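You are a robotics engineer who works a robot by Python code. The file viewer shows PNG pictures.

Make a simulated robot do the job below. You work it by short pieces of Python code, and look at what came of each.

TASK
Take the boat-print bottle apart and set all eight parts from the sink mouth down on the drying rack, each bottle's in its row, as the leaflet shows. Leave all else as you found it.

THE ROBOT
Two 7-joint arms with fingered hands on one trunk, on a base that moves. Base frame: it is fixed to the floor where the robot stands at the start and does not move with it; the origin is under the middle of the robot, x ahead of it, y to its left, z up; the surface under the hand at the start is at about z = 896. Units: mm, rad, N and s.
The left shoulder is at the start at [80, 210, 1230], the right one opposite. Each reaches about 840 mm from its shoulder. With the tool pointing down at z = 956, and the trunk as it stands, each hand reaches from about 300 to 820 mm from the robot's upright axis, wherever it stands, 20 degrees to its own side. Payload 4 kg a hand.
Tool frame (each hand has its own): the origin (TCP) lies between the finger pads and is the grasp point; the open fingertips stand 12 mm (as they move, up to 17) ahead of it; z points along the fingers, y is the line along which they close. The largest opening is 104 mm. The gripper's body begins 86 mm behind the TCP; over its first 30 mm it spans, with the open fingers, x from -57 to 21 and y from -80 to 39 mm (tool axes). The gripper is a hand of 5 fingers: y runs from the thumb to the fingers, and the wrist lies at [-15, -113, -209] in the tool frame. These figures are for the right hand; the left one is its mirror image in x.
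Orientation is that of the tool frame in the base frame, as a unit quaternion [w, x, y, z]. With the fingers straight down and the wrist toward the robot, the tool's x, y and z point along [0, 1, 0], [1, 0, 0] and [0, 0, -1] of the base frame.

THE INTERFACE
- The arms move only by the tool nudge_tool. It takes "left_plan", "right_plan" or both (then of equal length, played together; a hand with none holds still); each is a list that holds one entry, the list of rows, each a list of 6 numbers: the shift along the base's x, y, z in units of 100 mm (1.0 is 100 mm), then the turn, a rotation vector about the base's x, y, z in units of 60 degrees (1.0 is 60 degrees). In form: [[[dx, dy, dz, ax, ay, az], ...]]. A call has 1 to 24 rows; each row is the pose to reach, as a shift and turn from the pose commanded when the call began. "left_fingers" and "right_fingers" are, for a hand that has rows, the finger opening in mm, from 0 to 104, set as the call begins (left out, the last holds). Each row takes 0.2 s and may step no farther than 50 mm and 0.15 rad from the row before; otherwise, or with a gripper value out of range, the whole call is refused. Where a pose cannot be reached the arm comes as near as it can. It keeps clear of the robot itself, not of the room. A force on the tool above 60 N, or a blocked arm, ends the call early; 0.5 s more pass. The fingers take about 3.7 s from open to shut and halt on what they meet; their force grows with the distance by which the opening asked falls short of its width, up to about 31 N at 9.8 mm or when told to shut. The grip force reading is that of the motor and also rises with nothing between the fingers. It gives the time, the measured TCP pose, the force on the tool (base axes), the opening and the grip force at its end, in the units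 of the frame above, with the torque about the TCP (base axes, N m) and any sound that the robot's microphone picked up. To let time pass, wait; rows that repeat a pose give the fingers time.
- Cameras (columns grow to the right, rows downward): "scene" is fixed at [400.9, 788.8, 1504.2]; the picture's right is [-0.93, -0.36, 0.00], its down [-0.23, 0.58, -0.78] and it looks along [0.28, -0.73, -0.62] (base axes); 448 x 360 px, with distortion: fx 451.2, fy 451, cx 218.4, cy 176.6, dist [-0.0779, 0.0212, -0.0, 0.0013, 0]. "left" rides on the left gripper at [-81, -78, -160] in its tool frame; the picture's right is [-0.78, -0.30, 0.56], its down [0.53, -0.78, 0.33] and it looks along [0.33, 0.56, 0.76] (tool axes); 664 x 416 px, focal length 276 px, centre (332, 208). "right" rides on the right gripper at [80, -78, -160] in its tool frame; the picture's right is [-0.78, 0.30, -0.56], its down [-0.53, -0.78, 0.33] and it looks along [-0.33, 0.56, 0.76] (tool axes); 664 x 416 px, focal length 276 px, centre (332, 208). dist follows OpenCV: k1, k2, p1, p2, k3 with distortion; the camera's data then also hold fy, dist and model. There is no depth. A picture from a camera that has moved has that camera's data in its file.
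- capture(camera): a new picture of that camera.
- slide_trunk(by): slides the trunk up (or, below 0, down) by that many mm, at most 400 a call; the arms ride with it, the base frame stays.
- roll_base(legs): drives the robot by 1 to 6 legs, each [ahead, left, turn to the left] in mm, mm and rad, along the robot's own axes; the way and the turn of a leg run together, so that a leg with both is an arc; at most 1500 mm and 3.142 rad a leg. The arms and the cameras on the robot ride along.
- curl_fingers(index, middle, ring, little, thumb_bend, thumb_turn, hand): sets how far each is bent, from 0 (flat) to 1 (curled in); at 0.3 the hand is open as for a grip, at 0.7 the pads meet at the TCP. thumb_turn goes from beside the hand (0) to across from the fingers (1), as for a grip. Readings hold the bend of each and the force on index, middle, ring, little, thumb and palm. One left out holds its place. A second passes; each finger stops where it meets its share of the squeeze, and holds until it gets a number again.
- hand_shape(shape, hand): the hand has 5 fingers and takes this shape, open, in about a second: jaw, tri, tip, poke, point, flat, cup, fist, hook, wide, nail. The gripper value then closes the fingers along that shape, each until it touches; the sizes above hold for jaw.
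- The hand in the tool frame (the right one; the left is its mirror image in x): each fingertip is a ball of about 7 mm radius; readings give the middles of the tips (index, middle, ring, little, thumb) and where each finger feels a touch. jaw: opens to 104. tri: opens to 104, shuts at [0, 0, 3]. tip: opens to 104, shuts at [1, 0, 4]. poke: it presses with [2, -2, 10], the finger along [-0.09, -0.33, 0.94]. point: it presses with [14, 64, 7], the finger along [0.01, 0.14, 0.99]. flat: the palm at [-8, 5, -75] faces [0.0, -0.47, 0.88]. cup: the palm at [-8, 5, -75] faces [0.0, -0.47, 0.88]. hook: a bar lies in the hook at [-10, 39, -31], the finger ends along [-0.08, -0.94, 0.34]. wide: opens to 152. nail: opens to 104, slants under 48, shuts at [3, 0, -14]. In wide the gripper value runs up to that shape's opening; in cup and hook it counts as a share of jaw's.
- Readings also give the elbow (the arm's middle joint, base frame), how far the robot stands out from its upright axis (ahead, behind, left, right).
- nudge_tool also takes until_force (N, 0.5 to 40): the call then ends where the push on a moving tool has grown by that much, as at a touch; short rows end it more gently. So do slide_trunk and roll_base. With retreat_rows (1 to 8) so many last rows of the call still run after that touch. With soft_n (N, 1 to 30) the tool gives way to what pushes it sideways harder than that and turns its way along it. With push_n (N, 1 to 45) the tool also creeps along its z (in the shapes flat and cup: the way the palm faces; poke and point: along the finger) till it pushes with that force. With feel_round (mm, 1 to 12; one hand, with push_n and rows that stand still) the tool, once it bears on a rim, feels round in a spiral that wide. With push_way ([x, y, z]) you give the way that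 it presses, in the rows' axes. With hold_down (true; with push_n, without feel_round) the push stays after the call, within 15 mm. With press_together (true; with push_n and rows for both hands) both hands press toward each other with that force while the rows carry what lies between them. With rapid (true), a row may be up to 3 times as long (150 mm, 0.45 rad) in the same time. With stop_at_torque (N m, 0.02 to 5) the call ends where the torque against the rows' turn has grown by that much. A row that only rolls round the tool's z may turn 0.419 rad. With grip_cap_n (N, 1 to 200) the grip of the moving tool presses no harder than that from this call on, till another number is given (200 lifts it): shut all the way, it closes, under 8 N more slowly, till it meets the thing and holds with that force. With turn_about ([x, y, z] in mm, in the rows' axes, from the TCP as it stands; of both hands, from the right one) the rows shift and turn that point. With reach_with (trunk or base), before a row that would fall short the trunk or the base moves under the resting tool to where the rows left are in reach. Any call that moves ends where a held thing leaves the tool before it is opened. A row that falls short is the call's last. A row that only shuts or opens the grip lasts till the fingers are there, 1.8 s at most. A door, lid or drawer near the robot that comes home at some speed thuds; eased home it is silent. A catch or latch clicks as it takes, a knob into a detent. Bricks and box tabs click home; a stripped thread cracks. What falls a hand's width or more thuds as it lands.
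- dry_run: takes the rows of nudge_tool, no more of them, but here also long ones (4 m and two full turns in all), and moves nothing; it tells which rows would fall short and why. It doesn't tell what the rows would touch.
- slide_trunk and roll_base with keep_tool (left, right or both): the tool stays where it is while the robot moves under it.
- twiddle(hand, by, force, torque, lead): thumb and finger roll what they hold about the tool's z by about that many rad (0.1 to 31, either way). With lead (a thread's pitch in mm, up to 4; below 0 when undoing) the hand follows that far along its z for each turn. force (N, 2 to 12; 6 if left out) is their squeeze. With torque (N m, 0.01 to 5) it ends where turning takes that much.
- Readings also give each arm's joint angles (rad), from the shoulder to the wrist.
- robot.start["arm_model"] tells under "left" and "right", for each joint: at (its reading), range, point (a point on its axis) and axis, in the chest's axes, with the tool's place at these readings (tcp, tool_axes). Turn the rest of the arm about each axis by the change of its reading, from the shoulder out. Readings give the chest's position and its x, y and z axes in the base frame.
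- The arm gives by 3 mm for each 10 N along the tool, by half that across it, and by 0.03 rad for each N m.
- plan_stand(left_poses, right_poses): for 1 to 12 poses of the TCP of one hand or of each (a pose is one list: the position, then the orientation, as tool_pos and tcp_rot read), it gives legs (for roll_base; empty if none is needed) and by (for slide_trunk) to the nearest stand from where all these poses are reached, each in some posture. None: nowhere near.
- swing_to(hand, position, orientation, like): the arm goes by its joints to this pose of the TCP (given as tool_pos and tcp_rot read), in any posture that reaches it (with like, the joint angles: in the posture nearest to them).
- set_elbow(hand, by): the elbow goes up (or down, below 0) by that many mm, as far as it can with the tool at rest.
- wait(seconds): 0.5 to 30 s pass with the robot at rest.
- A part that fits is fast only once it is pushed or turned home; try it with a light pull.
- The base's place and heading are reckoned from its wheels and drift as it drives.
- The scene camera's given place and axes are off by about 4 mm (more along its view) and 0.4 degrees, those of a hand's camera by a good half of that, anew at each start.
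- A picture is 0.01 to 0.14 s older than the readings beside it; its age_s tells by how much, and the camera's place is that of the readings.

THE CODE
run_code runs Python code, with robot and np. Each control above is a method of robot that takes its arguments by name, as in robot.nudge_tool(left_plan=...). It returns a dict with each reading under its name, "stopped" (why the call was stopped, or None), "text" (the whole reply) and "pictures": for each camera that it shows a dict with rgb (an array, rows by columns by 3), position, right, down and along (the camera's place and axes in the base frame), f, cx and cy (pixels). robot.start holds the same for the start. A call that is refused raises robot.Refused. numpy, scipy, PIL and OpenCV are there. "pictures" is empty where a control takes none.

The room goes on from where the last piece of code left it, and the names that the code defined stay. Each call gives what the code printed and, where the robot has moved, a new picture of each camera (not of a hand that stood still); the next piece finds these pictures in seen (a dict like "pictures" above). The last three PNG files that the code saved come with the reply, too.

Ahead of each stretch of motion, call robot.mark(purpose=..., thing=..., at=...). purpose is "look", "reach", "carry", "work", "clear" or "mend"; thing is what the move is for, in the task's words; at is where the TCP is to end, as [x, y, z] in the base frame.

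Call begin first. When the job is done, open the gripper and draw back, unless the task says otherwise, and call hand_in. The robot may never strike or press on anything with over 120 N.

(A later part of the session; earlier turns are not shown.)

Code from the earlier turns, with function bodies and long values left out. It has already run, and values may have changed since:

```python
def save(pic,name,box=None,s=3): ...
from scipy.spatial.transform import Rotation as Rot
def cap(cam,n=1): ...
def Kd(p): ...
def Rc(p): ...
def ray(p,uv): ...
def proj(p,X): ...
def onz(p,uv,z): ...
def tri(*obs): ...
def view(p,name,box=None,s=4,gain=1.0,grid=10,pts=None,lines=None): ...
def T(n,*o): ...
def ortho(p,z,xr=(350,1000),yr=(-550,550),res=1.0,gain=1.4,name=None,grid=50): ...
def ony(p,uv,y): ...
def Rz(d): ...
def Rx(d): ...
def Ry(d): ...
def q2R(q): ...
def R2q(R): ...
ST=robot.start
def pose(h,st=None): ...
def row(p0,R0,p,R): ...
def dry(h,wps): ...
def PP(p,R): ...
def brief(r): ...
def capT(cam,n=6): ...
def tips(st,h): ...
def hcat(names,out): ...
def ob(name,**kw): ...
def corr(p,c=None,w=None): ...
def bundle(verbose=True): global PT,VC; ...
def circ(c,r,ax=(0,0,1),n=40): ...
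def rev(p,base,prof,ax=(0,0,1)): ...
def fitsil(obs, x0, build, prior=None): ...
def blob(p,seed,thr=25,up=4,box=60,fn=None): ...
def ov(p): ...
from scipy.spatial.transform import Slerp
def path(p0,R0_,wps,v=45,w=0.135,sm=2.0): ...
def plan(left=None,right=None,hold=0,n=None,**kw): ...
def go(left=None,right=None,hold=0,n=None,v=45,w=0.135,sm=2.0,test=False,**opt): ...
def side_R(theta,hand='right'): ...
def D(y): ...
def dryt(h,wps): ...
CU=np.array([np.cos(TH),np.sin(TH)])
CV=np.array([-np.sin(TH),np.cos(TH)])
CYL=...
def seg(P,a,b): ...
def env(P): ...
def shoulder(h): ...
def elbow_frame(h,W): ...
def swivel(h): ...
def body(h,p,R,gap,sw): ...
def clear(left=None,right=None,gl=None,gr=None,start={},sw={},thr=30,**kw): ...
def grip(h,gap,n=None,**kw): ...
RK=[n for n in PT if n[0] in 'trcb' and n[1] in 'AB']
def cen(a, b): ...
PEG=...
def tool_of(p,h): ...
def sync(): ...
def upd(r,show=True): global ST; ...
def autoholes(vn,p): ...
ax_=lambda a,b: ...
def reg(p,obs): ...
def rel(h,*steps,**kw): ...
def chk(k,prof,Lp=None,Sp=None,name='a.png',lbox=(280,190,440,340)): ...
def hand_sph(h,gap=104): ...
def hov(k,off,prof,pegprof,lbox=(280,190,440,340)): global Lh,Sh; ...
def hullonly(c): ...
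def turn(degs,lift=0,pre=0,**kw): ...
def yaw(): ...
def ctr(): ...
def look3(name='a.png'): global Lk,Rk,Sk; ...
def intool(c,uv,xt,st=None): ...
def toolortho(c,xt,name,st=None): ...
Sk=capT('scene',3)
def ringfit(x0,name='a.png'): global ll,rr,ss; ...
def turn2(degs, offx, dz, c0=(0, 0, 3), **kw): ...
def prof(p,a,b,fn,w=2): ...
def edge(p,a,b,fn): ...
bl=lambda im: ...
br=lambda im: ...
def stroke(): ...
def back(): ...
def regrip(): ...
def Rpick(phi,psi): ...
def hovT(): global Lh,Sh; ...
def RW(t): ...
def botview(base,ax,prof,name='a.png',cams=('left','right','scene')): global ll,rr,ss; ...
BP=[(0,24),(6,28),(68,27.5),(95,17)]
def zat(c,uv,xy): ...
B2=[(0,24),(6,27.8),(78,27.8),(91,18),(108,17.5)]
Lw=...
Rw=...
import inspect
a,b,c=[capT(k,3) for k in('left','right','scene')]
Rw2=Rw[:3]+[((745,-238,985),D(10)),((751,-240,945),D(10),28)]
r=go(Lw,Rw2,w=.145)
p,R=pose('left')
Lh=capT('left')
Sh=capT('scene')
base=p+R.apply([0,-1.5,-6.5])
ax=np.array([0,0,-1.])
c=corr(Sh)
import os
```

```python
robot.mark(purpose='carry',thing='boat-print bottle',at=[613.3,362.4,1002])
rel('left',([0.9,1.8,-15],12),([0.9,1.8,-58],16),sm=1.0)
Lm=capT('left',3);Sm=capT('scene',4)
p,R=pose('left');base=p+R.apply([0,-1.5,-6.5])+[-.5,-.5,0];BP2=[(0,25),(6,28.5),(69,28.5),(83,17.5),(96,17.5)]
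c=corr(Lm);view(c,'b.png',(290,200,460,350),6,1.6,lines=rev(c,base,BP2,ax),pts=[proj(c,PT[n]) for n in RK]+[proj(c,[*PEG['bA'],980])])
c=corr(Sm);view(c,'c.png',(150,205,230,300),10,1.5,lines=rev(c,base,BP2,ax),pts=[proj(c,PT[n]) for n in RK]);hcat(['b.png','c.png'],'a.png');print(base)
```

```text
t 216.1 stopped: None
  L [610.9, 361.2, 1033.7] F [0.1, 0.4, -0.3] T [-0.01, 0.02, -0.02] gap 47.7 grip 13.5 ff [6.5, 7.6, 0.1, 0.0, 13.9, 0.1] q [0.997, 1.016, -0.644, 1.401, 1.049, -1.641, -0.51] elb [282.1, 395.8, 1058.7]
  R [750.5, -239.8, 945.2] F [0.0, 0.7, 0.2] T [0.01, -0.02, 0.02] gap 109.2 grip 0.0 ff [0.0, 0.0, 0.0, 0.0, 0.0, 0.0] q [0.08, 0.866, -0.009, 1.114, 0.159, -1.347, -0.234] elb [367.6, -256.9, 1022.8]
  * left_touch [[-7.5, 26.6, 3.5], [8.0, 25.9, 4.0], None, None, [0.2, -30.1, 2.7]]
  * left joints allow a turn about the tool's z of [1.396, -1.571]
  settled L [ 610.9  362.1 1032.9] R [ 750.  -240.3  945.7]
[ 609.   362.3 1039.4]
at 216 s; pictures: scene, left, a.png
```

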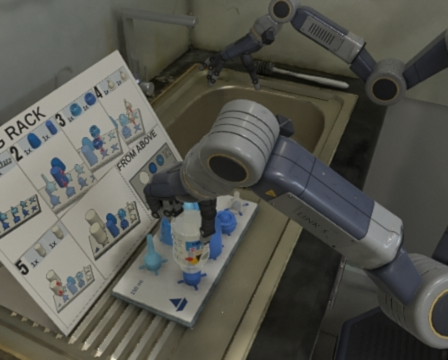

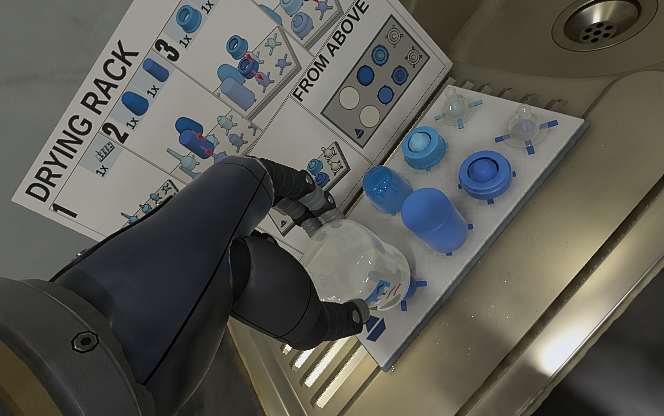

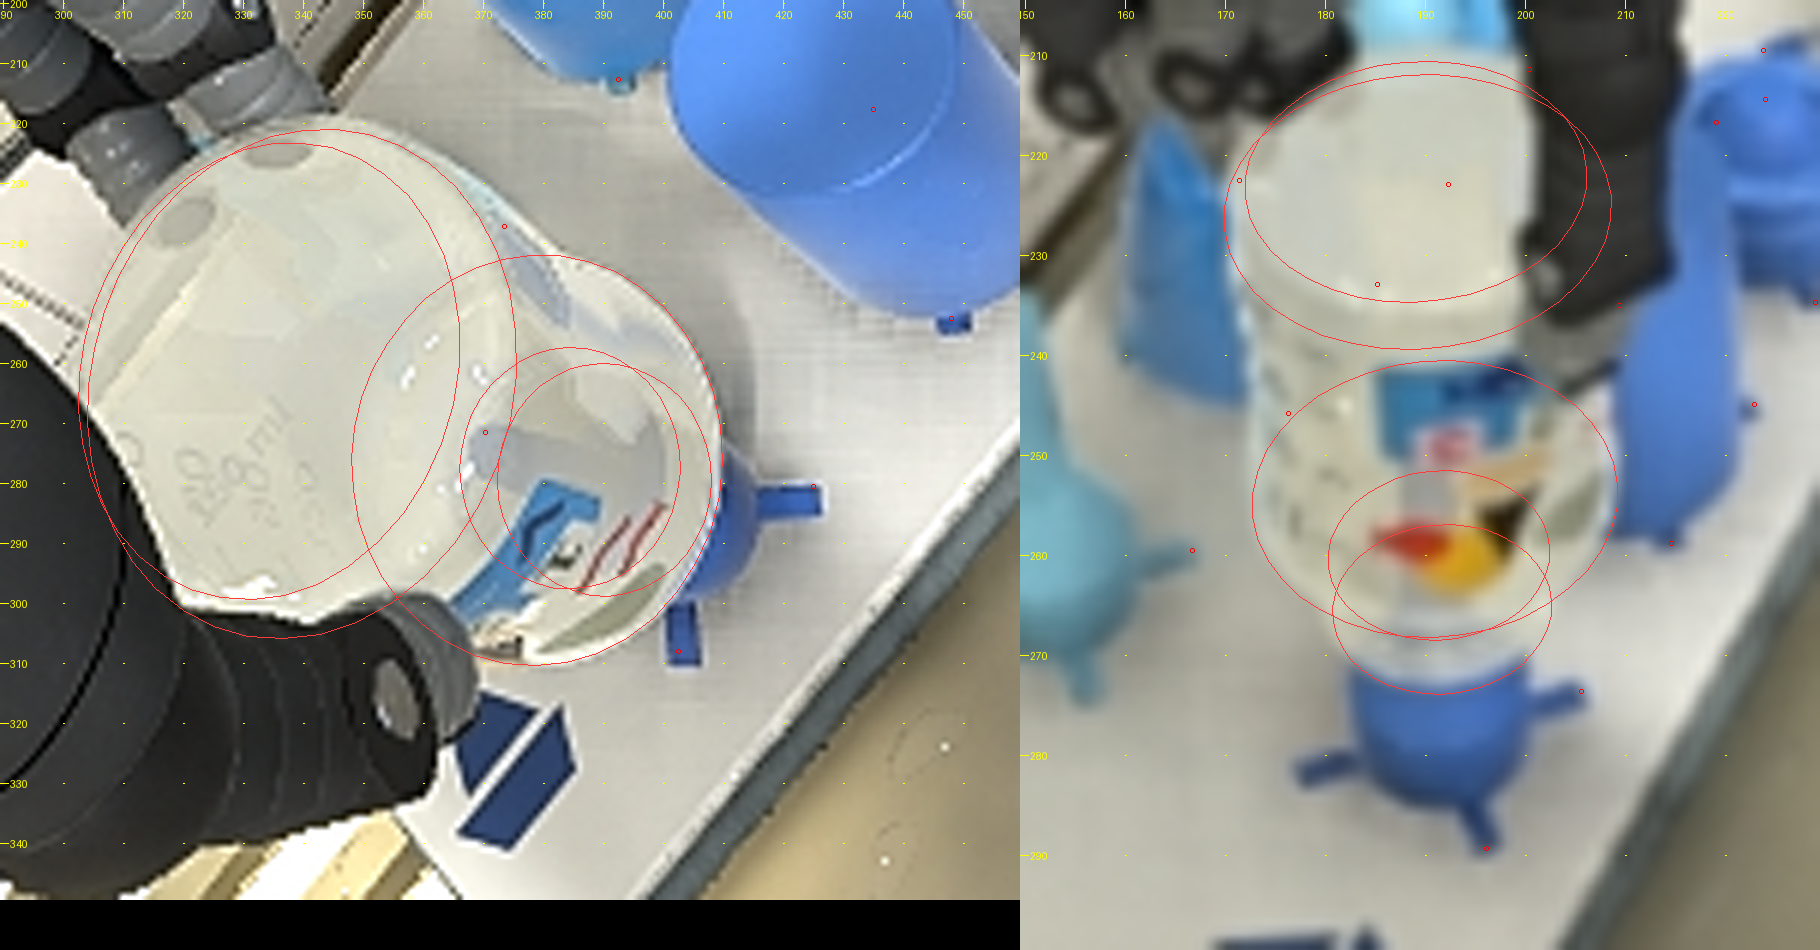

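```python
rel('left',([0.3,0.7,-10],5),([0.3,0.7,-36],3.2),sm=0.5,until_force=3)
Lm=capT('left',3);Sm=capT('scene',4)
p,R=pose('left');base=p+R.apply([0,-1.5,-6.5])+[-.5,-.5,0]
c=corr(Lm);view(c,'b.png',(290,200,460,350),6,1.6,lines=rev(c,base,BP2,ax),pts=[proj(c,PT[n]) for n in RK]+[proj(c,[*PEG['bA'],980])])
c=corr(Sm);view(c,'c.png',(150,205,230,300),10,1.5,pts=[proj(c,PT[n]) for n in RK]);hcat(['b.png','c.png'],'a.png');print(base)
```

```text
t 218.9 stopped: stopped in row 11 (left hand): the force on the tool changed by as much as was asked; the commanded pose now lies on the row's line, as far along as the tool got
  L [612.6, 362.8, 1001.7] F [0.8, 0.0, 0.0] T [0.01, 0.01, 0.01] gap 47.8 grip 13.5 ff [6.9, 7.0, 0.0, 0.1, 13.5, 0.0] q [1.007, 0.944, -0.661, 1.395, 1.012, -1.588, -0.559] elb [273.5, 385.1, 1040.5]
  R [750.5, -239.9, 945.0] F [1.0, 0.1, 1.0] T [0.02, -0.04, -0.02] gap 109.2 grip 0.1 ff [0.1, 0.0, 0.0, 0.1, 0.0, 0.0] q [0.08, 0.866, -0.009, 1.114, 0.159, -1.346, -0.234] elb [367.6, -256.9, 1022.8]
  * left_touch [[-7.4, 27.8, 4.0], [7.7, 25.3, 4.0], None, None, [-0.3, -29.6, 3.0]]
  * left joints allow a turn about the tool's z of [1.396, -1.745]
  * stopped in row 11 (left hand) the force on the tool changed by as much as was asked; the commanded pose now lies on the row's line, as far along as the tool got
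  settled L [ 613.4  363.3 1001.1] R [ 750.  -240.4  945.5]
[ 611.5  363.4 1007.6]
at 219 s; pictures: scene, left, a.png
```

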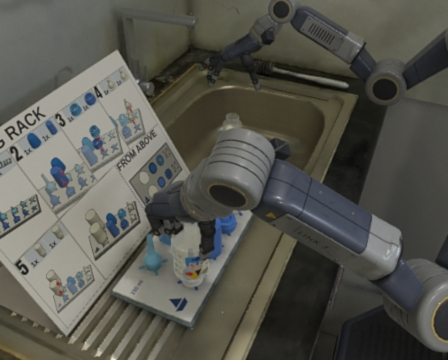

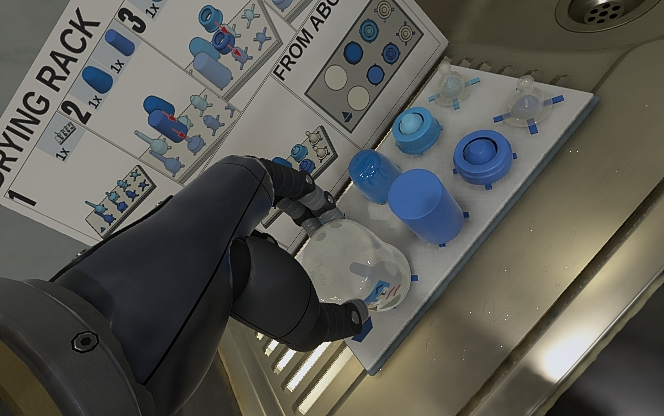

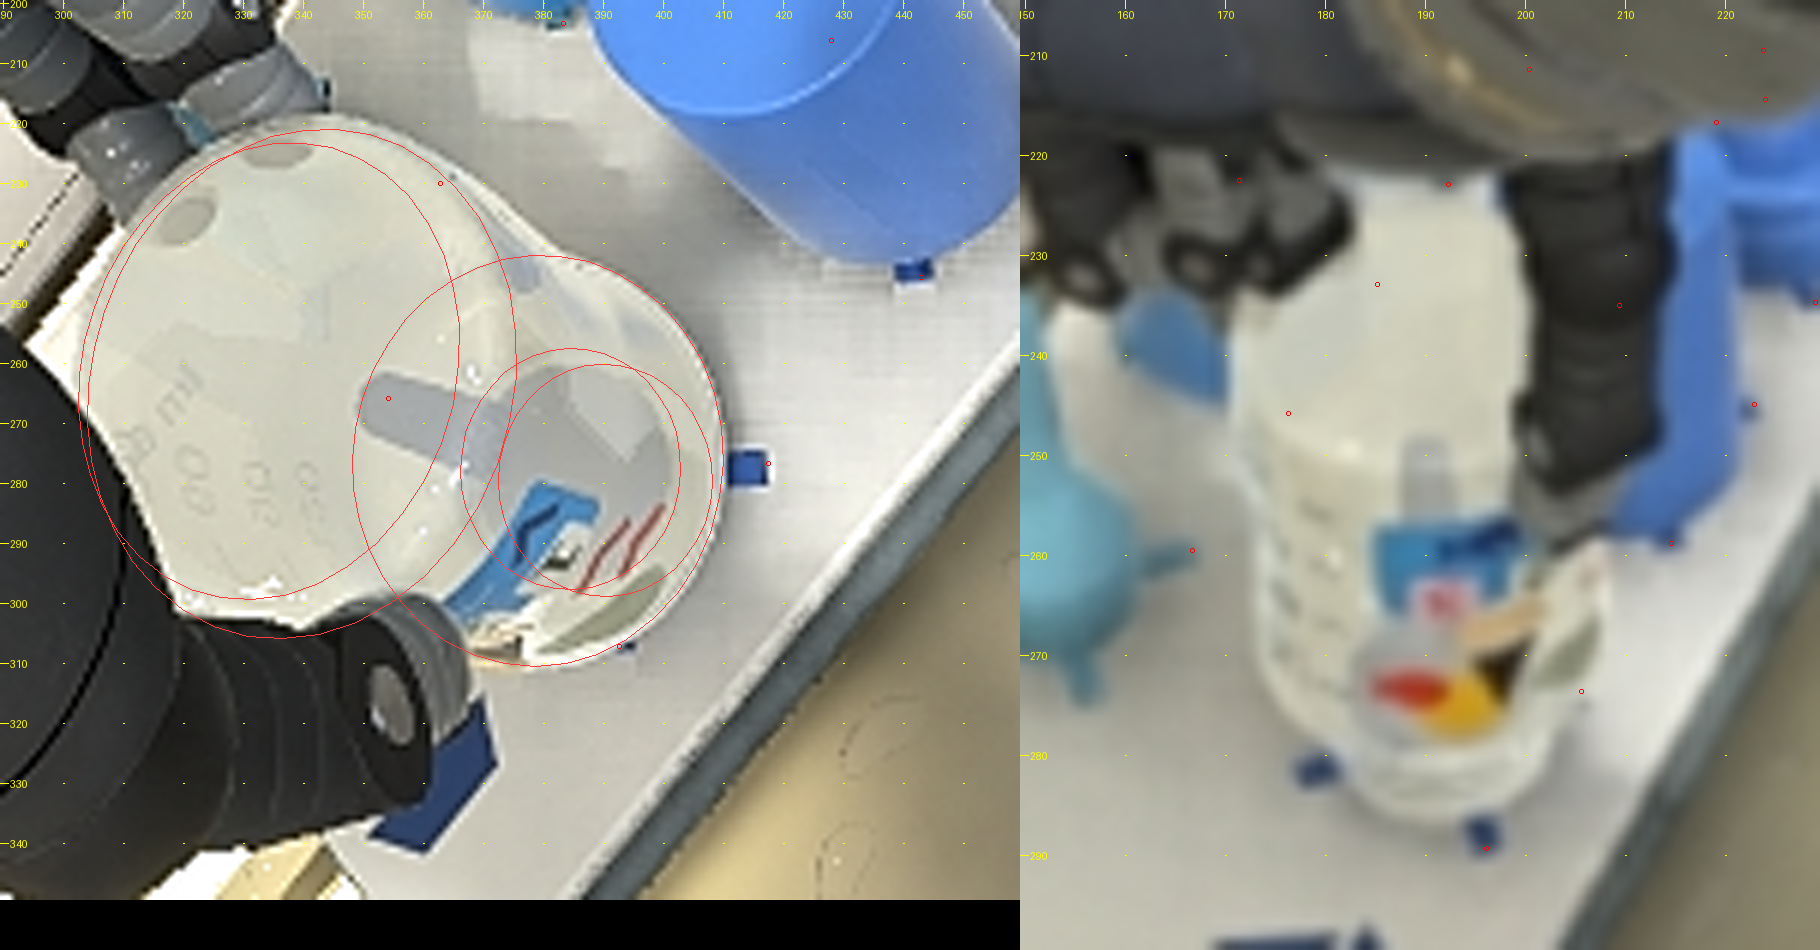

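```python
robot.mark(purpose='clear',thing='boat-print bottle',at=[613,363,1060])
grip('left',72,n=1)
Rh=capT('right');Lm=capT('left',3);Sm=capT('scene',4)
print(B2)
c=corr(Rh);b2=np.array([752.9,-239.2,741.3])
view(c,'b.png',(205,235,305,325),9,1.5,lines=rev(c,b2,B2));view(c,'c.png',(205,235,305,325),9,1.5);hcat(['b.png','c.png'],'a.png')
BPm=[(0,17.5),(13,17.5),(27,28.5),(90,28.5),(96,25)]
chk('bA',BPm,Lm,Sm,'f.png',(290,200,460,350))
```

```text
t 220.4 stopped: None
  L [611.8, 363.0, 1001.2] F [-0.7, -0.4, -0.8] T [-0.03, -0.02, -0.06] gap 70.7 grip 0.1 ff [0.1, 0.0, 0.1, 0.0, 0.0, 0.1] q [1.007, 0.942, -0.663, 1.398, 1.012, -1.588, -0.555] elb [272.2, 385.2, 1039.4]
  R [750.4, -239.9, 945.2] F [0.1, 0.3, -0.3] T [-0.03, 0.0, 0.03] gap 109.2 grip 0.0 ff [0.0, 0.0, 0.0, 0.0, 0.1, 0.0] q [0.08, 0.866, -0.009, 1.114, 0.159, -1.347, -0.234] elb [367.6, -256.9, 1022.8]
  * left_mean force [-0.13, 0.04, 0.28]
  * right_mean force [0.05, 0.04, 0.15]
  * left joints allow a turn about the tool's z of [1.396, -1.745]
  settled L [ 613.6  362.2 1001.2] R [ 749.9 -240.4  945.6]
[(0, 24), (6, 27.8), (78, 27.8), (91, 18), (108, 17.5)]
at 220 s; pictures: scene, left, a.png, f.png
```

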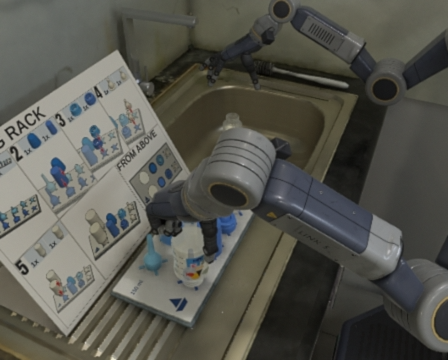

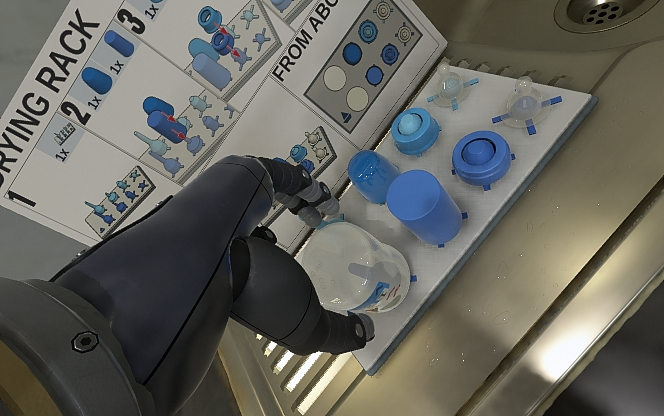

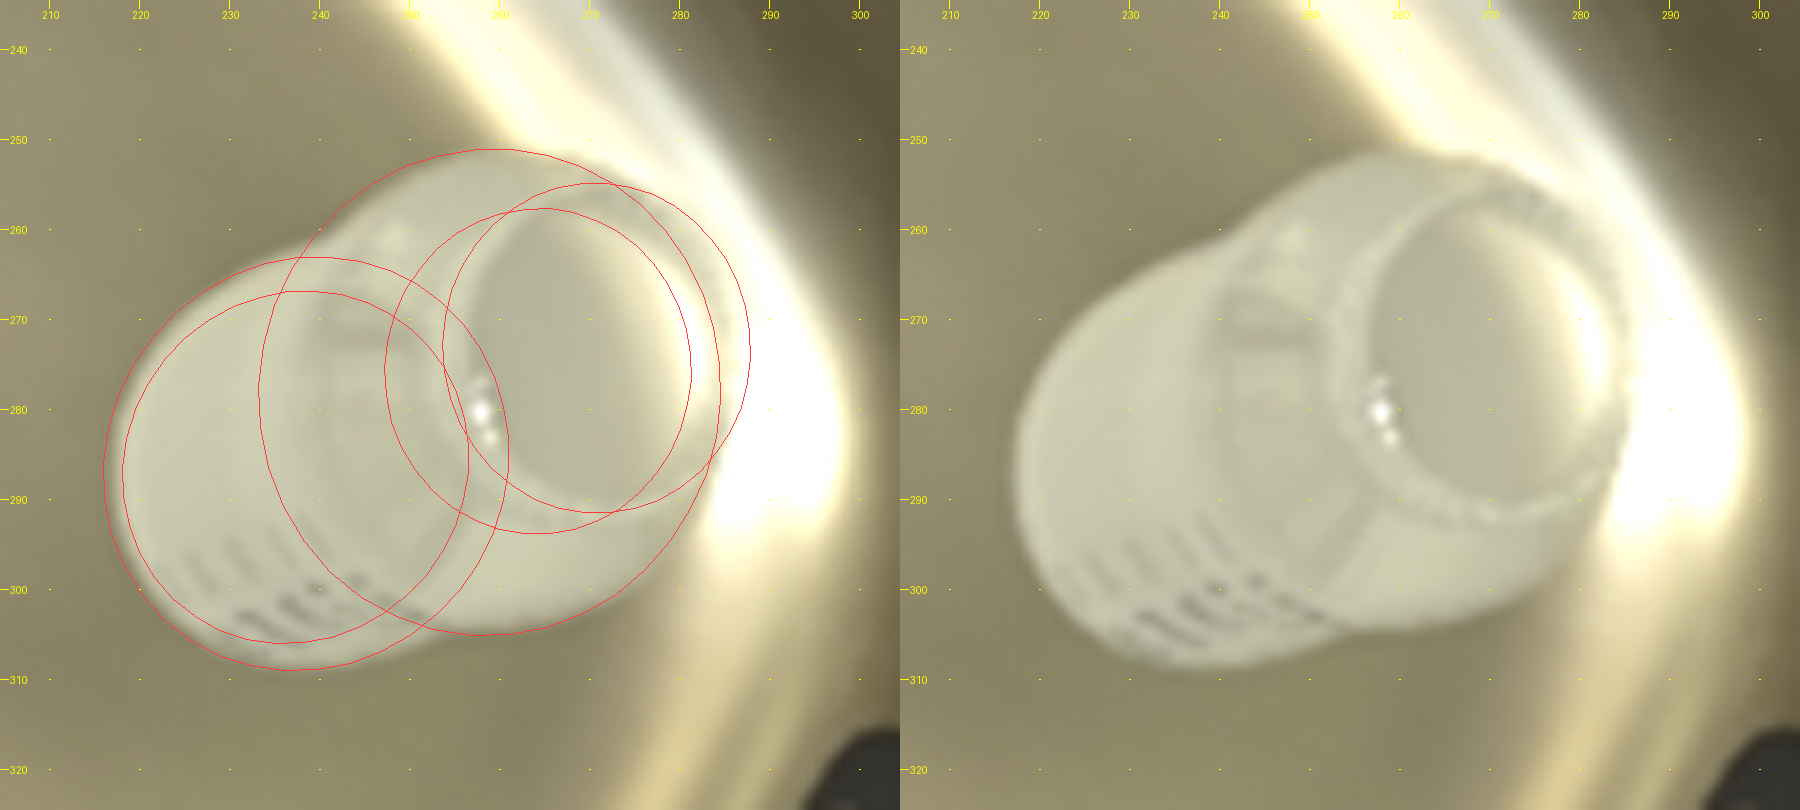

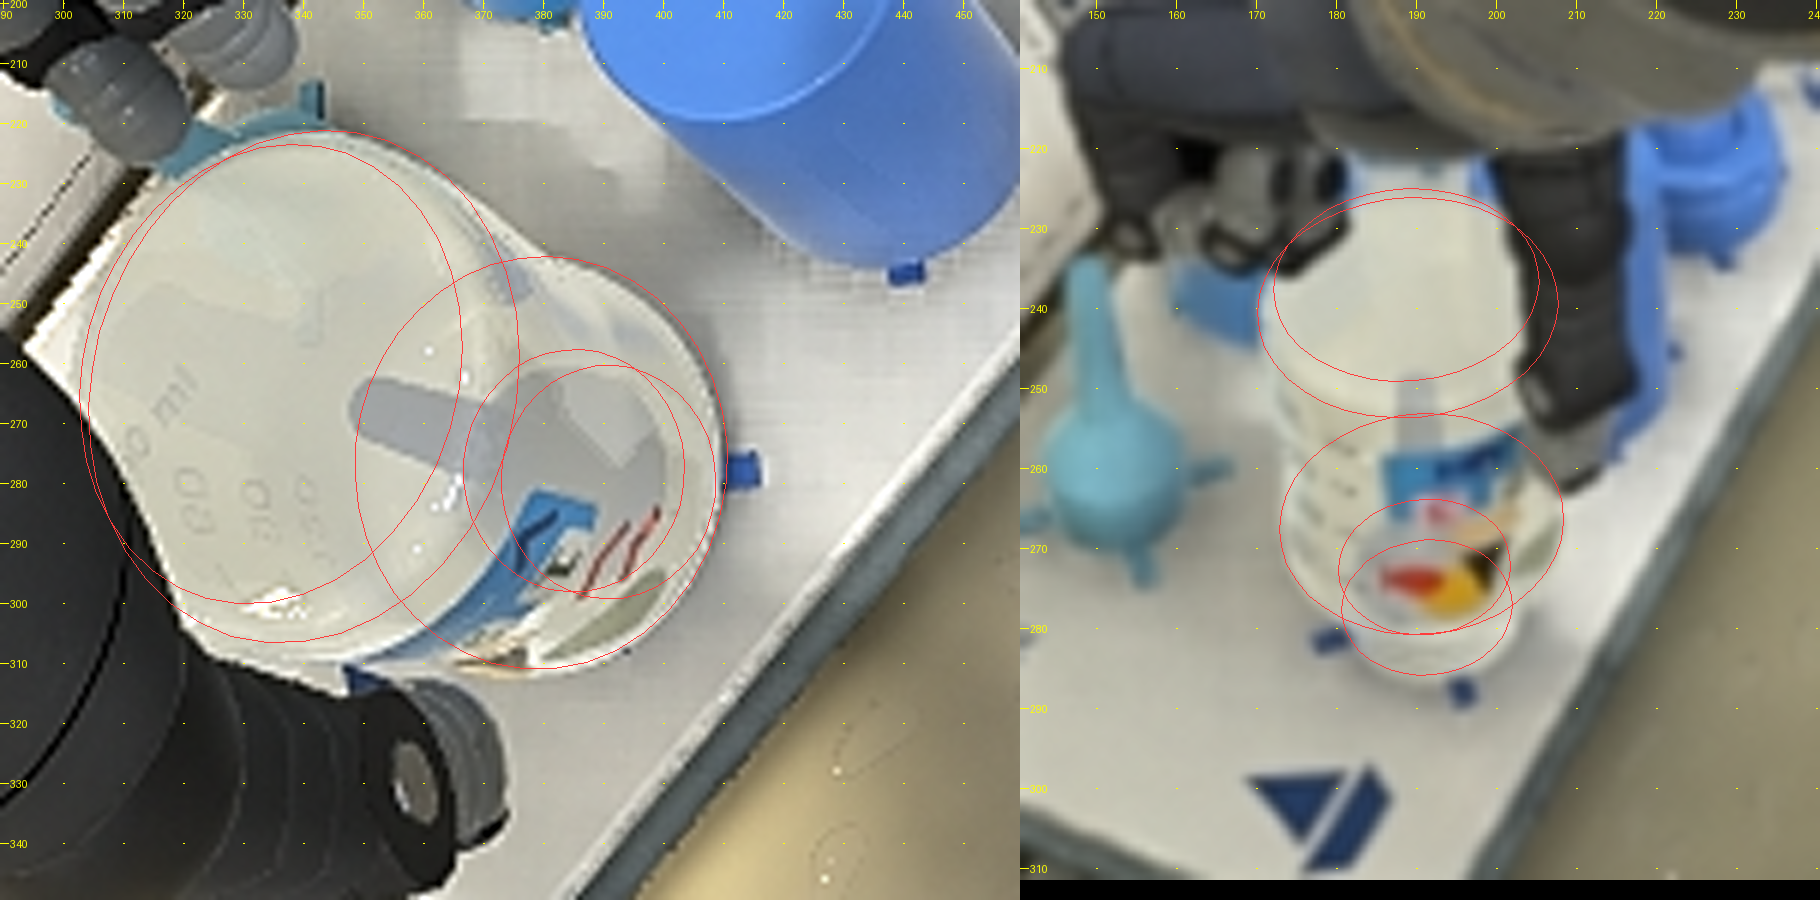

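```python
print(CYL)
c=corr(Sk);u,v=proj(c,b2+[0,0,54]);view(c,'b.png',(u-25,v-30,u+25,v+30),12,1.5,lines=rev(c,b2,B2));view(c,'c.png',(u-25,v-30,u+25,v+30),12,1.5);hcat(['b.png','c.png'],'a.png')
print([onz(corr(Rh),(269.5,273.3),z) for z in (843,846,849.5)])
```

```text
{'bottle2': (754, -241, 740, 850, 28), 'pegbA': (611, 362, 900, 985, 8), 'pegbB': (685, 358, 900, 985, 8), 'pegrA': (603, 231, 900, 943, 12), 'pegrB': (677, 226, 900, 943, 12), 'capB': (680.5, 288.4, 900, 958, 21), 'capA': (606.7, 292.8, 900, 977, 20), 'ringB': (677, 226.5, 900, 934, 22), 'ringA': (603.2, 231, 900, 933, 21), 'teatA': (599.8, 173.3, 900, 952, 12), 'teatB': (673.6, 168.9, 900, 952, 12)}
[array([ 753.6, -239.4,  843. ]), array([ 752.5, -238.7,  846. ]), array([ 751.2, -237.9,  849.5])]
at 220 s; pictures: a.png
```

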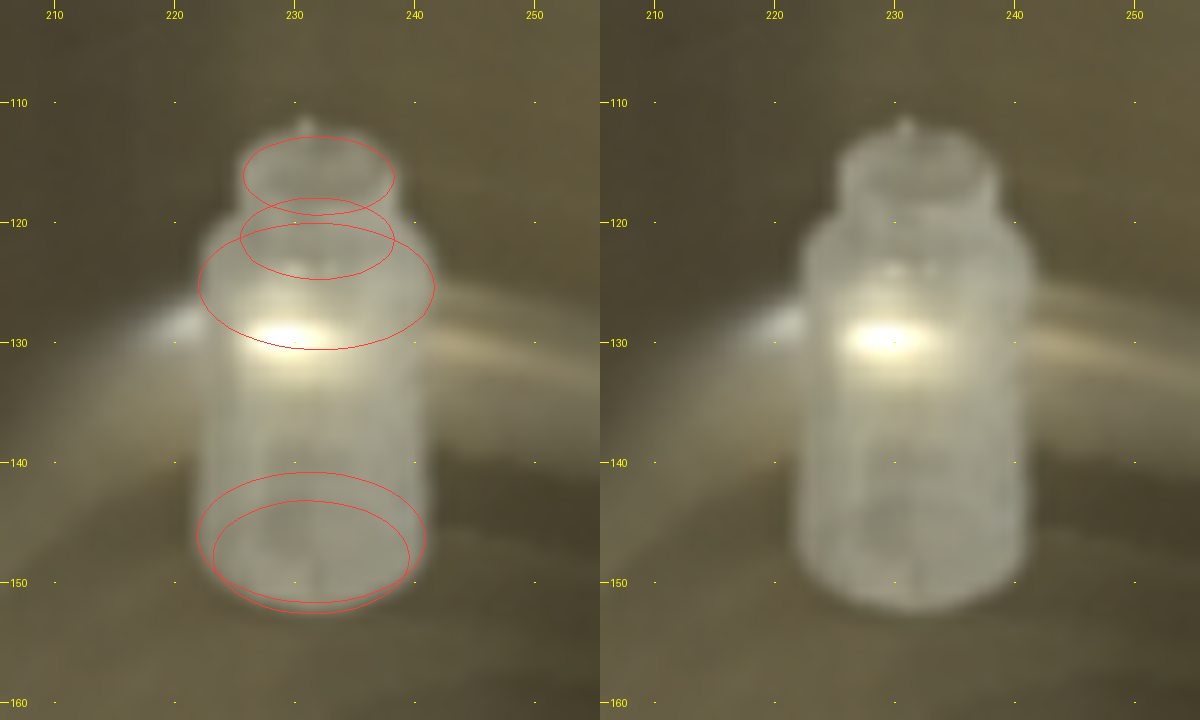

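```python
CYL['botA']=(611,362.3,900,1009,29)
RH=side_R(80);LH=side_R(-100,'left');zH=RH.apply([0,0,1])
PR=np.array([585,-150,1065.]);PLs=PR+zH*165
pL,RL=pose('left')
Lw=[(pL+[0,0,40],RL,18),((608,320,1085),Slerp([0,1],Rot.concatenate([RL,LH]))(.13)),(PLs+zH*30+[0,0,5],Slerp([0,1],Rot.concatenate([RL,LH]))(.93)),(PLs,LH,25)]
Rw=[((752,-238.6,880),D(10),7),((752,-238.6,843.5),D(10),7)]
print(PLs,(LH*RL.inv()).magnitude())
clear(Lw,Rw,gl=76,gr=60);go(Lw,Rw,test=True)
sl=Slerp([0,1],Rot.concatenate([D(10),RH]))
Rw_l=[((752,-238.6,865),D(10),12),((715,-220,955),sl(.03),35),((640,-185,1040),sl(.4)),(PR,RH)]
clear(None,Rw_l,gl=76,gr=30,start={'right':(np.array([752,-238.6,843.5]),D(10)),'left':(PLs,LH)},thr=60)
f,T=path(np.array([752,-238.6,843.5]),D(10),Rw_l);print(T)
for u in np.linspace(0,1,13):
    p,R=f(u);b=p+R.apply([0,0,95]);e=env(b[None]);print(p.round(),b.round(),{k:round(float(v[0])) for k,v in e.items() if v[0]<80 and k!='bottle2'},np.linalg.norm(b-PLs).round())
```

```text
[ 613.7   12.5 1065. ] 1.5902948166801307
clear: {('left', 'pegbA'): (29, 'thumb', 0.0), ('left', 'pegbB'): (16, 'tip', 0.0), ('left', 'botA'): (5, 'thumb', 0.0), ('right', 'counter'): (11, 'mid', 1.0), ('right', 'bottle2'): (0, 'tip', 0.88)} swivel {'left': 30, 'right': 0}
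17 rows; ['every row is in reach']
clear: {('left', 'capA'): (51, 'wrist', 0.0), ('right', 'counter'): (16, 'mid', 0.0), ('right', 'bottle2'): (-14, 'tip', 0.0)} swivel {'left': 30, 'right': 0}
18.125406994779908
[ 752. -239.  844.] [ 752. -239.  748.] {'counter': 77, 'floor': 8} 427.0
[ 752. -239.  850.] [ 752. -239.  755.] {'counter': 77, 'floor': 15} 422.0
[ 747. -236.  875.] [ 747. -235.  780.] {'floor': 40} 400.0
[ 729. -227.  920.] [ 729. -224.  825.] {} 356.0
[ 707. -217.  962.] [ 708. -206.  868.] {} 309.0
[ 682. -205.  992.] [ 683. -176.  902.] {} 259.0
[ 656. -193. 1022.] [ 658. -147.  938.] {} 208.0
[ 636. -182. 1041.] [ 640. -121.  969.] {} 167.0
[ 624. -175. 1047.] [ 630. -100.  989.] {} 137.0
[ 612. -167. 1053.] [ 621.  -83. 1010.] {} 110.0
[ 601. -160. 1058.] [ 613.  -69. 1033.] {} 88.0
[ 589. -153. 1063.] [ 605.  -59. 1056.] {} 73.0
[ 585. -150. 1065.] [ 601.  -56. 1065.] {} 70.0
at 220 s; pictures: scene
```

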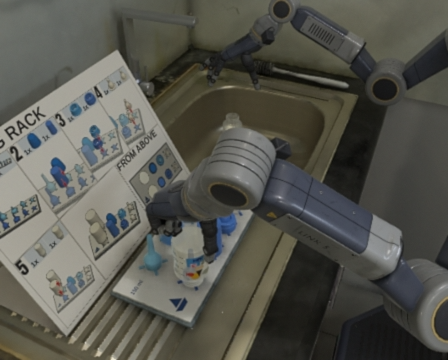

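```python
for yaw in (-10,0,10,20,30,45,60):
    n,P,r=body('right',np.array([752,-238.6,843.5]),D(yaw),56,0);e=env(P)
    print(yaw,{k:[(n[i],round(float((e[k]-r)[i]))) for i in np.argsort(e[k]-r)[:3]] for k in('counter','tap','wall')})
# sink rim overlay
c=corr(Rh);th=np.linspace(0,2*np.pi,200);pts=[]
for t in th:
    u=np.sign(np.cos(t))*78+95*np.cos(t);v=np.sign(np.sin(t))*112+95*np.sin(t);pts.append([*(np.array([674,-120])+u*CU+v*CV),897])
pts=np.array(pts);view(c,'a.png',None,2,1.3,grid=0,lines=[[tuple(q) for q in proj(c,pts)]]);c=corr(Sk);view(c,'b.png',(140,50,360,220),5,1.4,grid=0,lines=[[tuple(q) for q in proj(c,pts)]])
```

```text
-10 {'counter': [('mid', 12), ('mid', 22), ('tip', 23)], 'tap': [('cam', 143), ('wrist', 152), ('cam2', 163)], 'wall': [('elbow', 199), ('fore', 212), ('knuckle', 215)]}
0 {'counter': [('mid', 12), ('mid', 22), ('tip', 22)], 'tap': [('cam', 154), ('wrist', 160), ('flange', 169)], 'wall': [('elbow', 191), ('fore', 203), ('fore', 204)]}
10 {'counter': [('mid', 12), ('tip', 21), ('mid', 22)], 'tap': [('cam', 165), ('wrist', 167), ('flange', 174)], 'wall': [('elbow', 184), ('wrist', 188), ('fore', 191)]}
20 {'counter': [('mid', 12), ('tip', 21), ('mid', 22)], 'tap': [('wrist', 173), ('cam', 176), ('flange', 177)], 'wall': [('wrist', 170), ('fore', 176), ('elbow', 177)]}
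30 {'counter': [('mid', 12), ('tip', 21), ('mid', 22)], 'tap': [('wrist', 177), ('flange', 180), ('cam', 186)], 'wall': [('wrist', 154), ('fore', 162), ('fore', 166)]}
45 {'counter': [('mid', 12), ('tip', 21), ('knuckle', 22)], 'tap': [('wrist', 180), ('flange', 181), ('palm', 187)], 'wall': [('wrist', 134), ('fore', 145), ('fore', 150)]}
60 {'counter': [('mid', 16), ('tip', 23), ('knuckle', 23)], 'tap': [('wrist', 179), ('flange', 180), ('palm', 186)], 'wall': [('wrist', 120), ('fore', 133), ('fore', 139)]}
at 220 s; pictures: a.png, b.png
```

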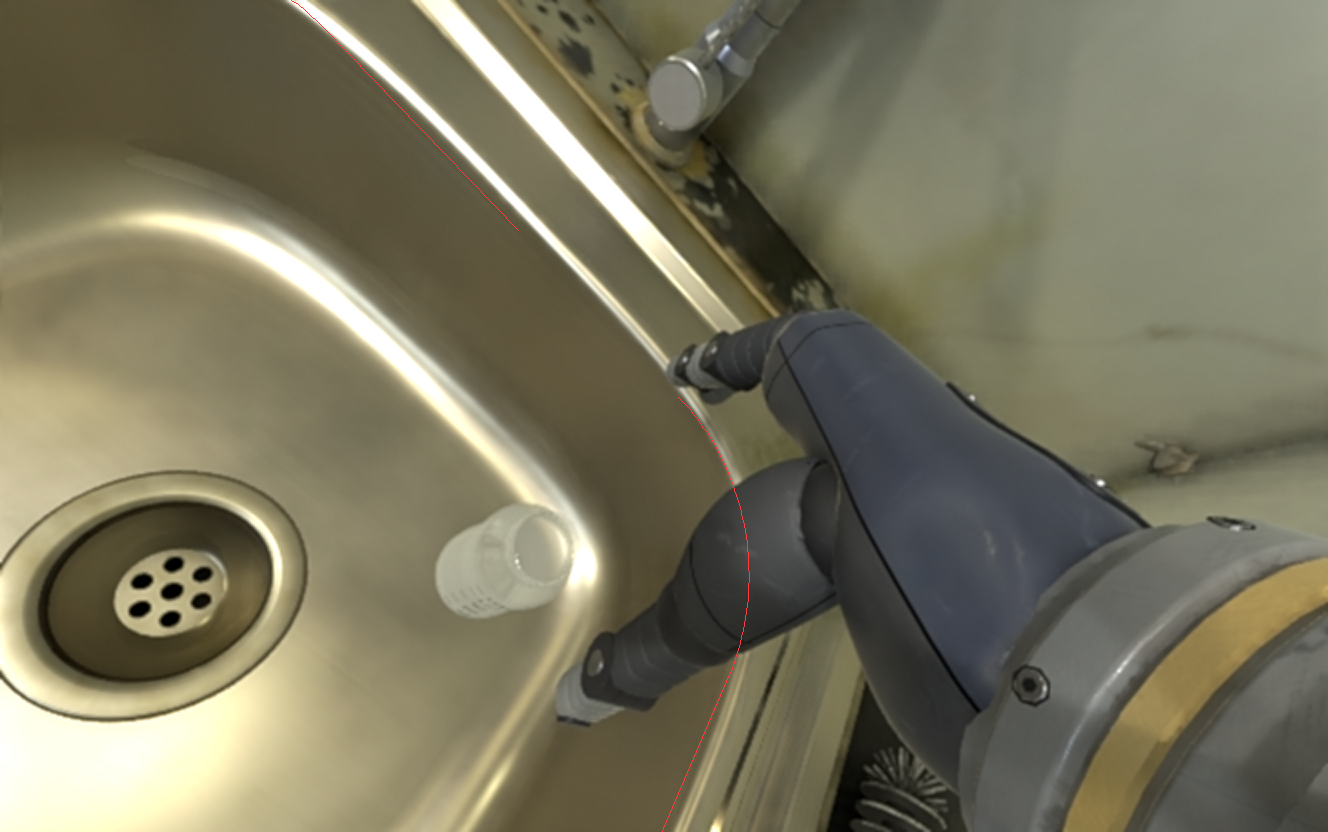

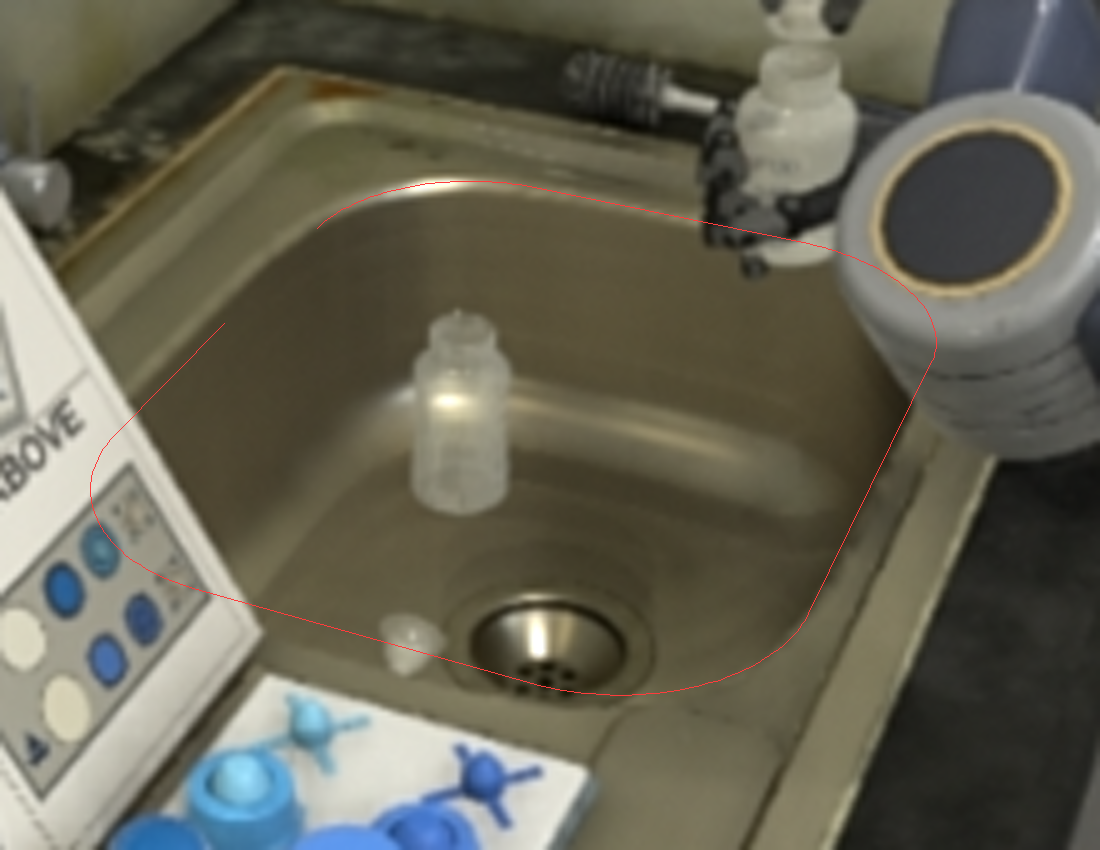

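```python
robot.mark(purpose='reach',thing='second bottle in the sink',at=[752,-238.6,843.5])
upd(robot.hand_shape(shape='tri',hand='right'))
pL,RL=pose('left');s_=Slerp([0,1],Rot.concatenate([RL,LH]))
Lw=[(pL+[-1,0.5,42],RL,16),((608,320,1085),s_(.13)),(PLs+zH*30+[0,0,5],s_(.93)),(PLs,LH,25)]
Rw=[((752,-238.6,880),D(10),7),((752,-238.6,843.5),D(10),7)]
clear(Lw,Rw,gl=76,gr=60)
go(Lw,Rw,left_fingers=78,right_fingers=56)
Rh=capT('right');Sh=capT('scene');b2=np.array([752.2,-238.8,741])
c=corr(Rh);view(c,'b.png',(220,190,400,350),5,1.5,lines=rev(c,b2,B2),pts=[proj(c,q) for q in tips(ST,'right')])
c=corr(Sh);u,v=proj(c,b2+[0,0,84]);view(c,'c.png',(u-40,v-45,u+40,v+35),10,1.5,lines=rev(c,b2,B2),pts=[proj(c,q) for q in tips(ST,'right')]);hcat(['b.png','c.png'],'a.png')
```

```text
t 221.3 stopped: None
  L [611.7, 363.0, 1001.3] F [-0.7, 0.1, -1.1] T [0.01, 0.0, 0.0] gap 70.7 grip 0.1 ff [0.0, 0.0, 0.1, 0.1, 0.0, 0.0] q [1.007, 0.942, -0.663, 1.398, 1.012, -1.588, -0.555] elb [272.2, 385.2, 1039.4]
  R [750.3, -239.9, 945.2] F [-0.1, 1.1, 0.2] T [0.01, -0.02, 0.0] gap 96.6 grip 0.2 ff [0.0, 0.1, 0.0, 0.0, 0.0, 0.0] q [0.08, 0.864, -0.009, 1.114, 0.159, -1.347, -0.234] elb [367.6, -256.9, 1022.8]
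  settled L [ 613.6  362.2 1001.2] R [ 749.9 -240.4  945.6]
clear: {('left', 'pegbA'): (29, 'thumb', 0.0), ('left', 'pegbB'): (15, 'tip', 0.0), ('left', 'botA'): (5, 'thumb', 0.0), ('right', 'counter'): (23, 'knuckle', 1.0), ('right', 'bottle2'): (0, 'tip', 0.88)} swivel {'left': 30, 'right': 0}
t 226.8 stopped: None
  L [612.0, 12.6, 1064.7] F [-0.5, 0.3, -0.8] T [-0.03, 0.01, 0.0] gap 78.4 grip 0.1 ff [0.0, 0.0, 0.1, 0.0, 0.1, 0.1] q [0.426, 0.428, -0.377, 1.459, 1.597, -1.15, 0.314] elb [249.4, 231.7, 951.5]
  R [752.1, -238.8, 844.0] F [-0.3, 0.2, 0.3] T [0.04, -0.02, 0.01] gap 55.2 grip 0.2 ff [0.0, 0.2, 0.0, 0.0, 0.1, 0.0] q [0.073, 0.752, -0.007, 0.949, 0.171, -1.072, -0.278] elb [346.4, -254.8, 998.0]
  * left joints allow a turn about the tool's z of [1.571, -2.269]
  * right joints allow a turn about the tool's z of [1.571, -0.873]
  settled L [ 612.4   11.7 1065.4] R [ 752.6 -238.6  843.1]
at 227 s; pictures: scene, right, left, a.png
```

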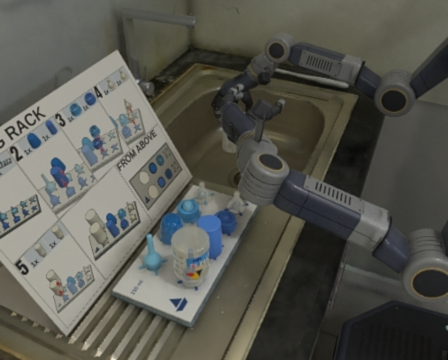

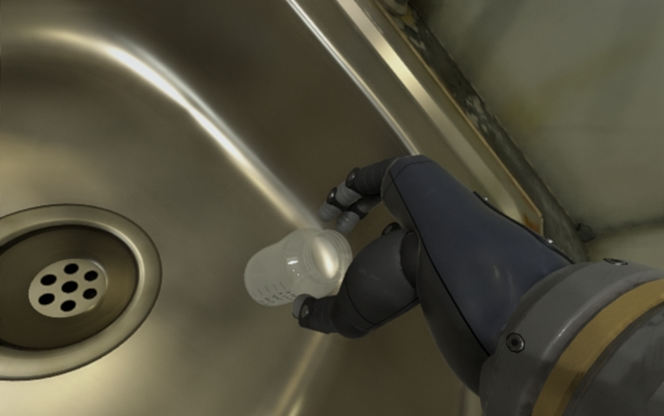

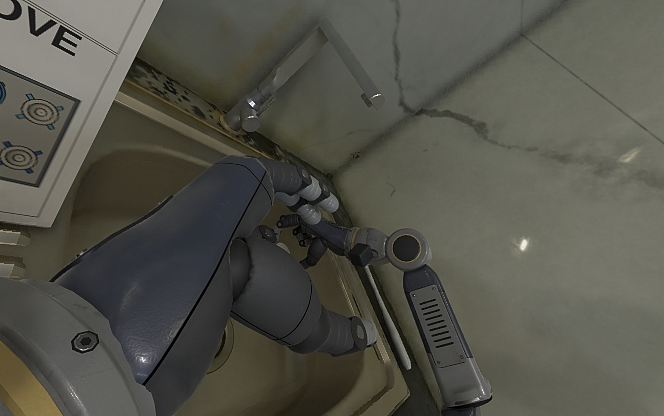

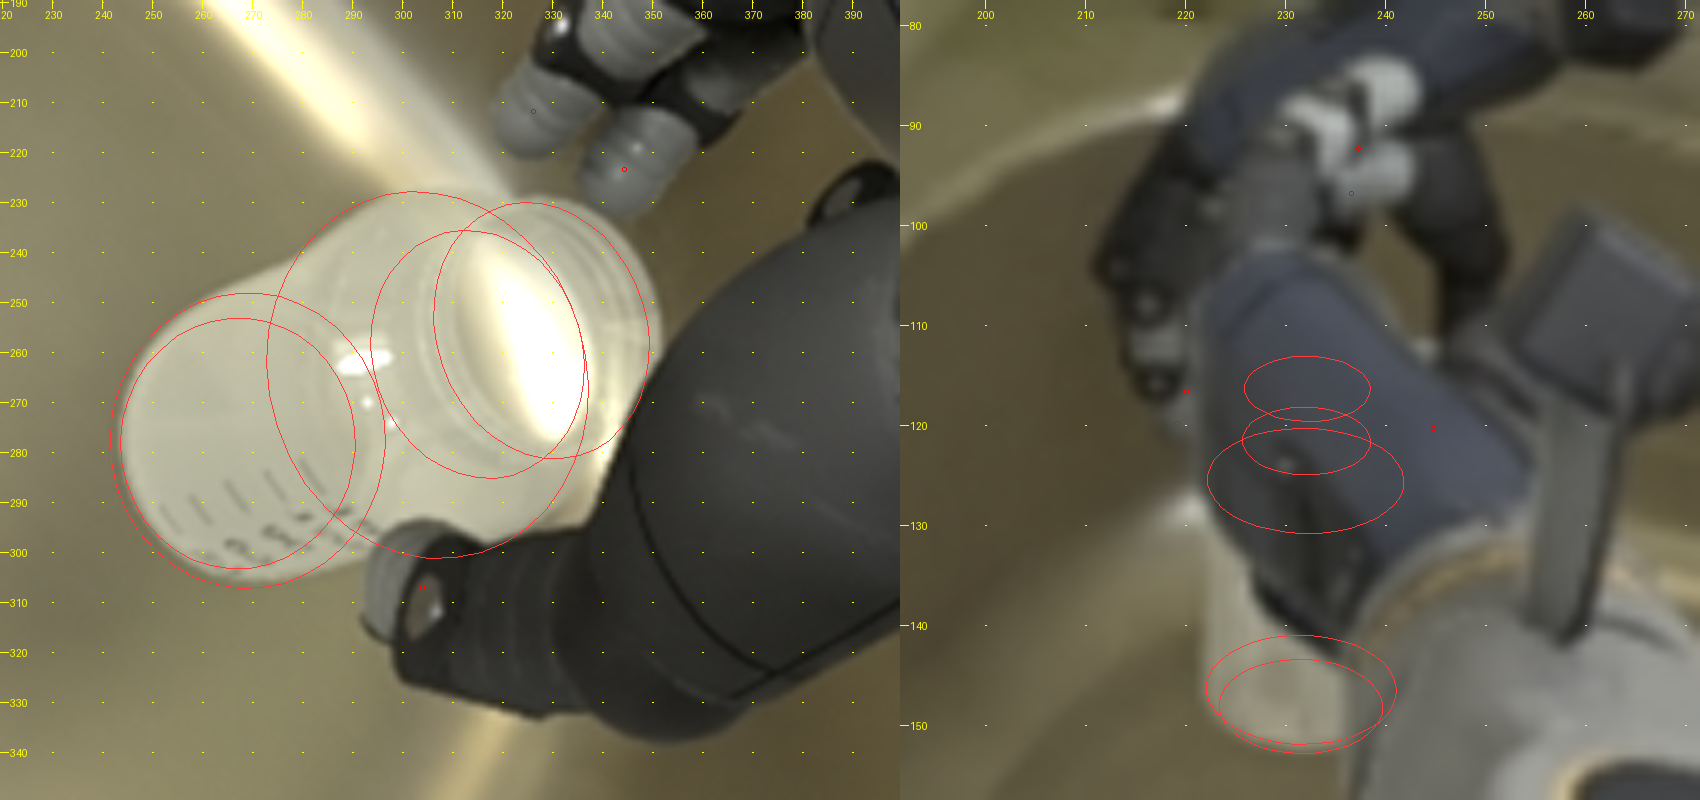

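```python
grip('right',0,n=1,grip_cap_n=14)
print(ST['right_fingertips'],ST.get('right_touch'))
Rh=capT('right')
c=corr(Rh);view(c,'a.png',(220,190,400,350),5,1.3,lines=rev(c,b2,B2),pts=[proj(c,q) for q in tips(ST,'right')])
```

```text
t 228.7 stopped: None
  L [612.0, 12.8, 1065.1] F [-0.3, 0.4, -0.1] T [0.01, 0.0, 0.0] gap 78.4 grip 0.1 ff [0.1, 0.0, 0.0, 0.1, 0.0, 0.0] q [0.426, 0.428, -0.377, 1.461, 1.597, -1.15, 0.314] elb [248.0, 233.6, 948.6]
  R [752.0, -238.8, 843.9] F [-0.1, 0.4, -1.1] T [0.01, -0.01, 0.0] gap 28.3 grip 10.9 ff [4.1, 5.4, 0.1, 0.0, 9.4, 0.0] q [0.073, 0.752, -0.007, 0.949, 0.171, -1.072, -0.278] elb [344.1, -256.1, 998.1]
  * left_mean force [0.06, 0.1, 0.1]
  * right_mean force [0.01, 0.0, 0.13]
  * right_touch [[5.9, 13.5, 3.8], [-8.0, 16.0, 4.2], None, None, [-0.3, -19.5, 3.1]]
  * right joints allow a turn about the tool's z of [1.571, -0.873]
  settled L [ 612.3   12.  1065.8] R [ 752.6 -238.6  843. ]
[[9.2, 18.1, 4.0], [-8.0, 20.2, 4.3], [-24.9, -7.9, -58.9], [-36.1, -7.6, -65.5], [-0.4, -24.3, 3.1]] [[5.9, 13.5, 3.8], [-8.0, 16.0, 4.2], None, None, [-0.3, -19.5, 3.1]]
at 229 s; pictures: scene, right, a.png
```

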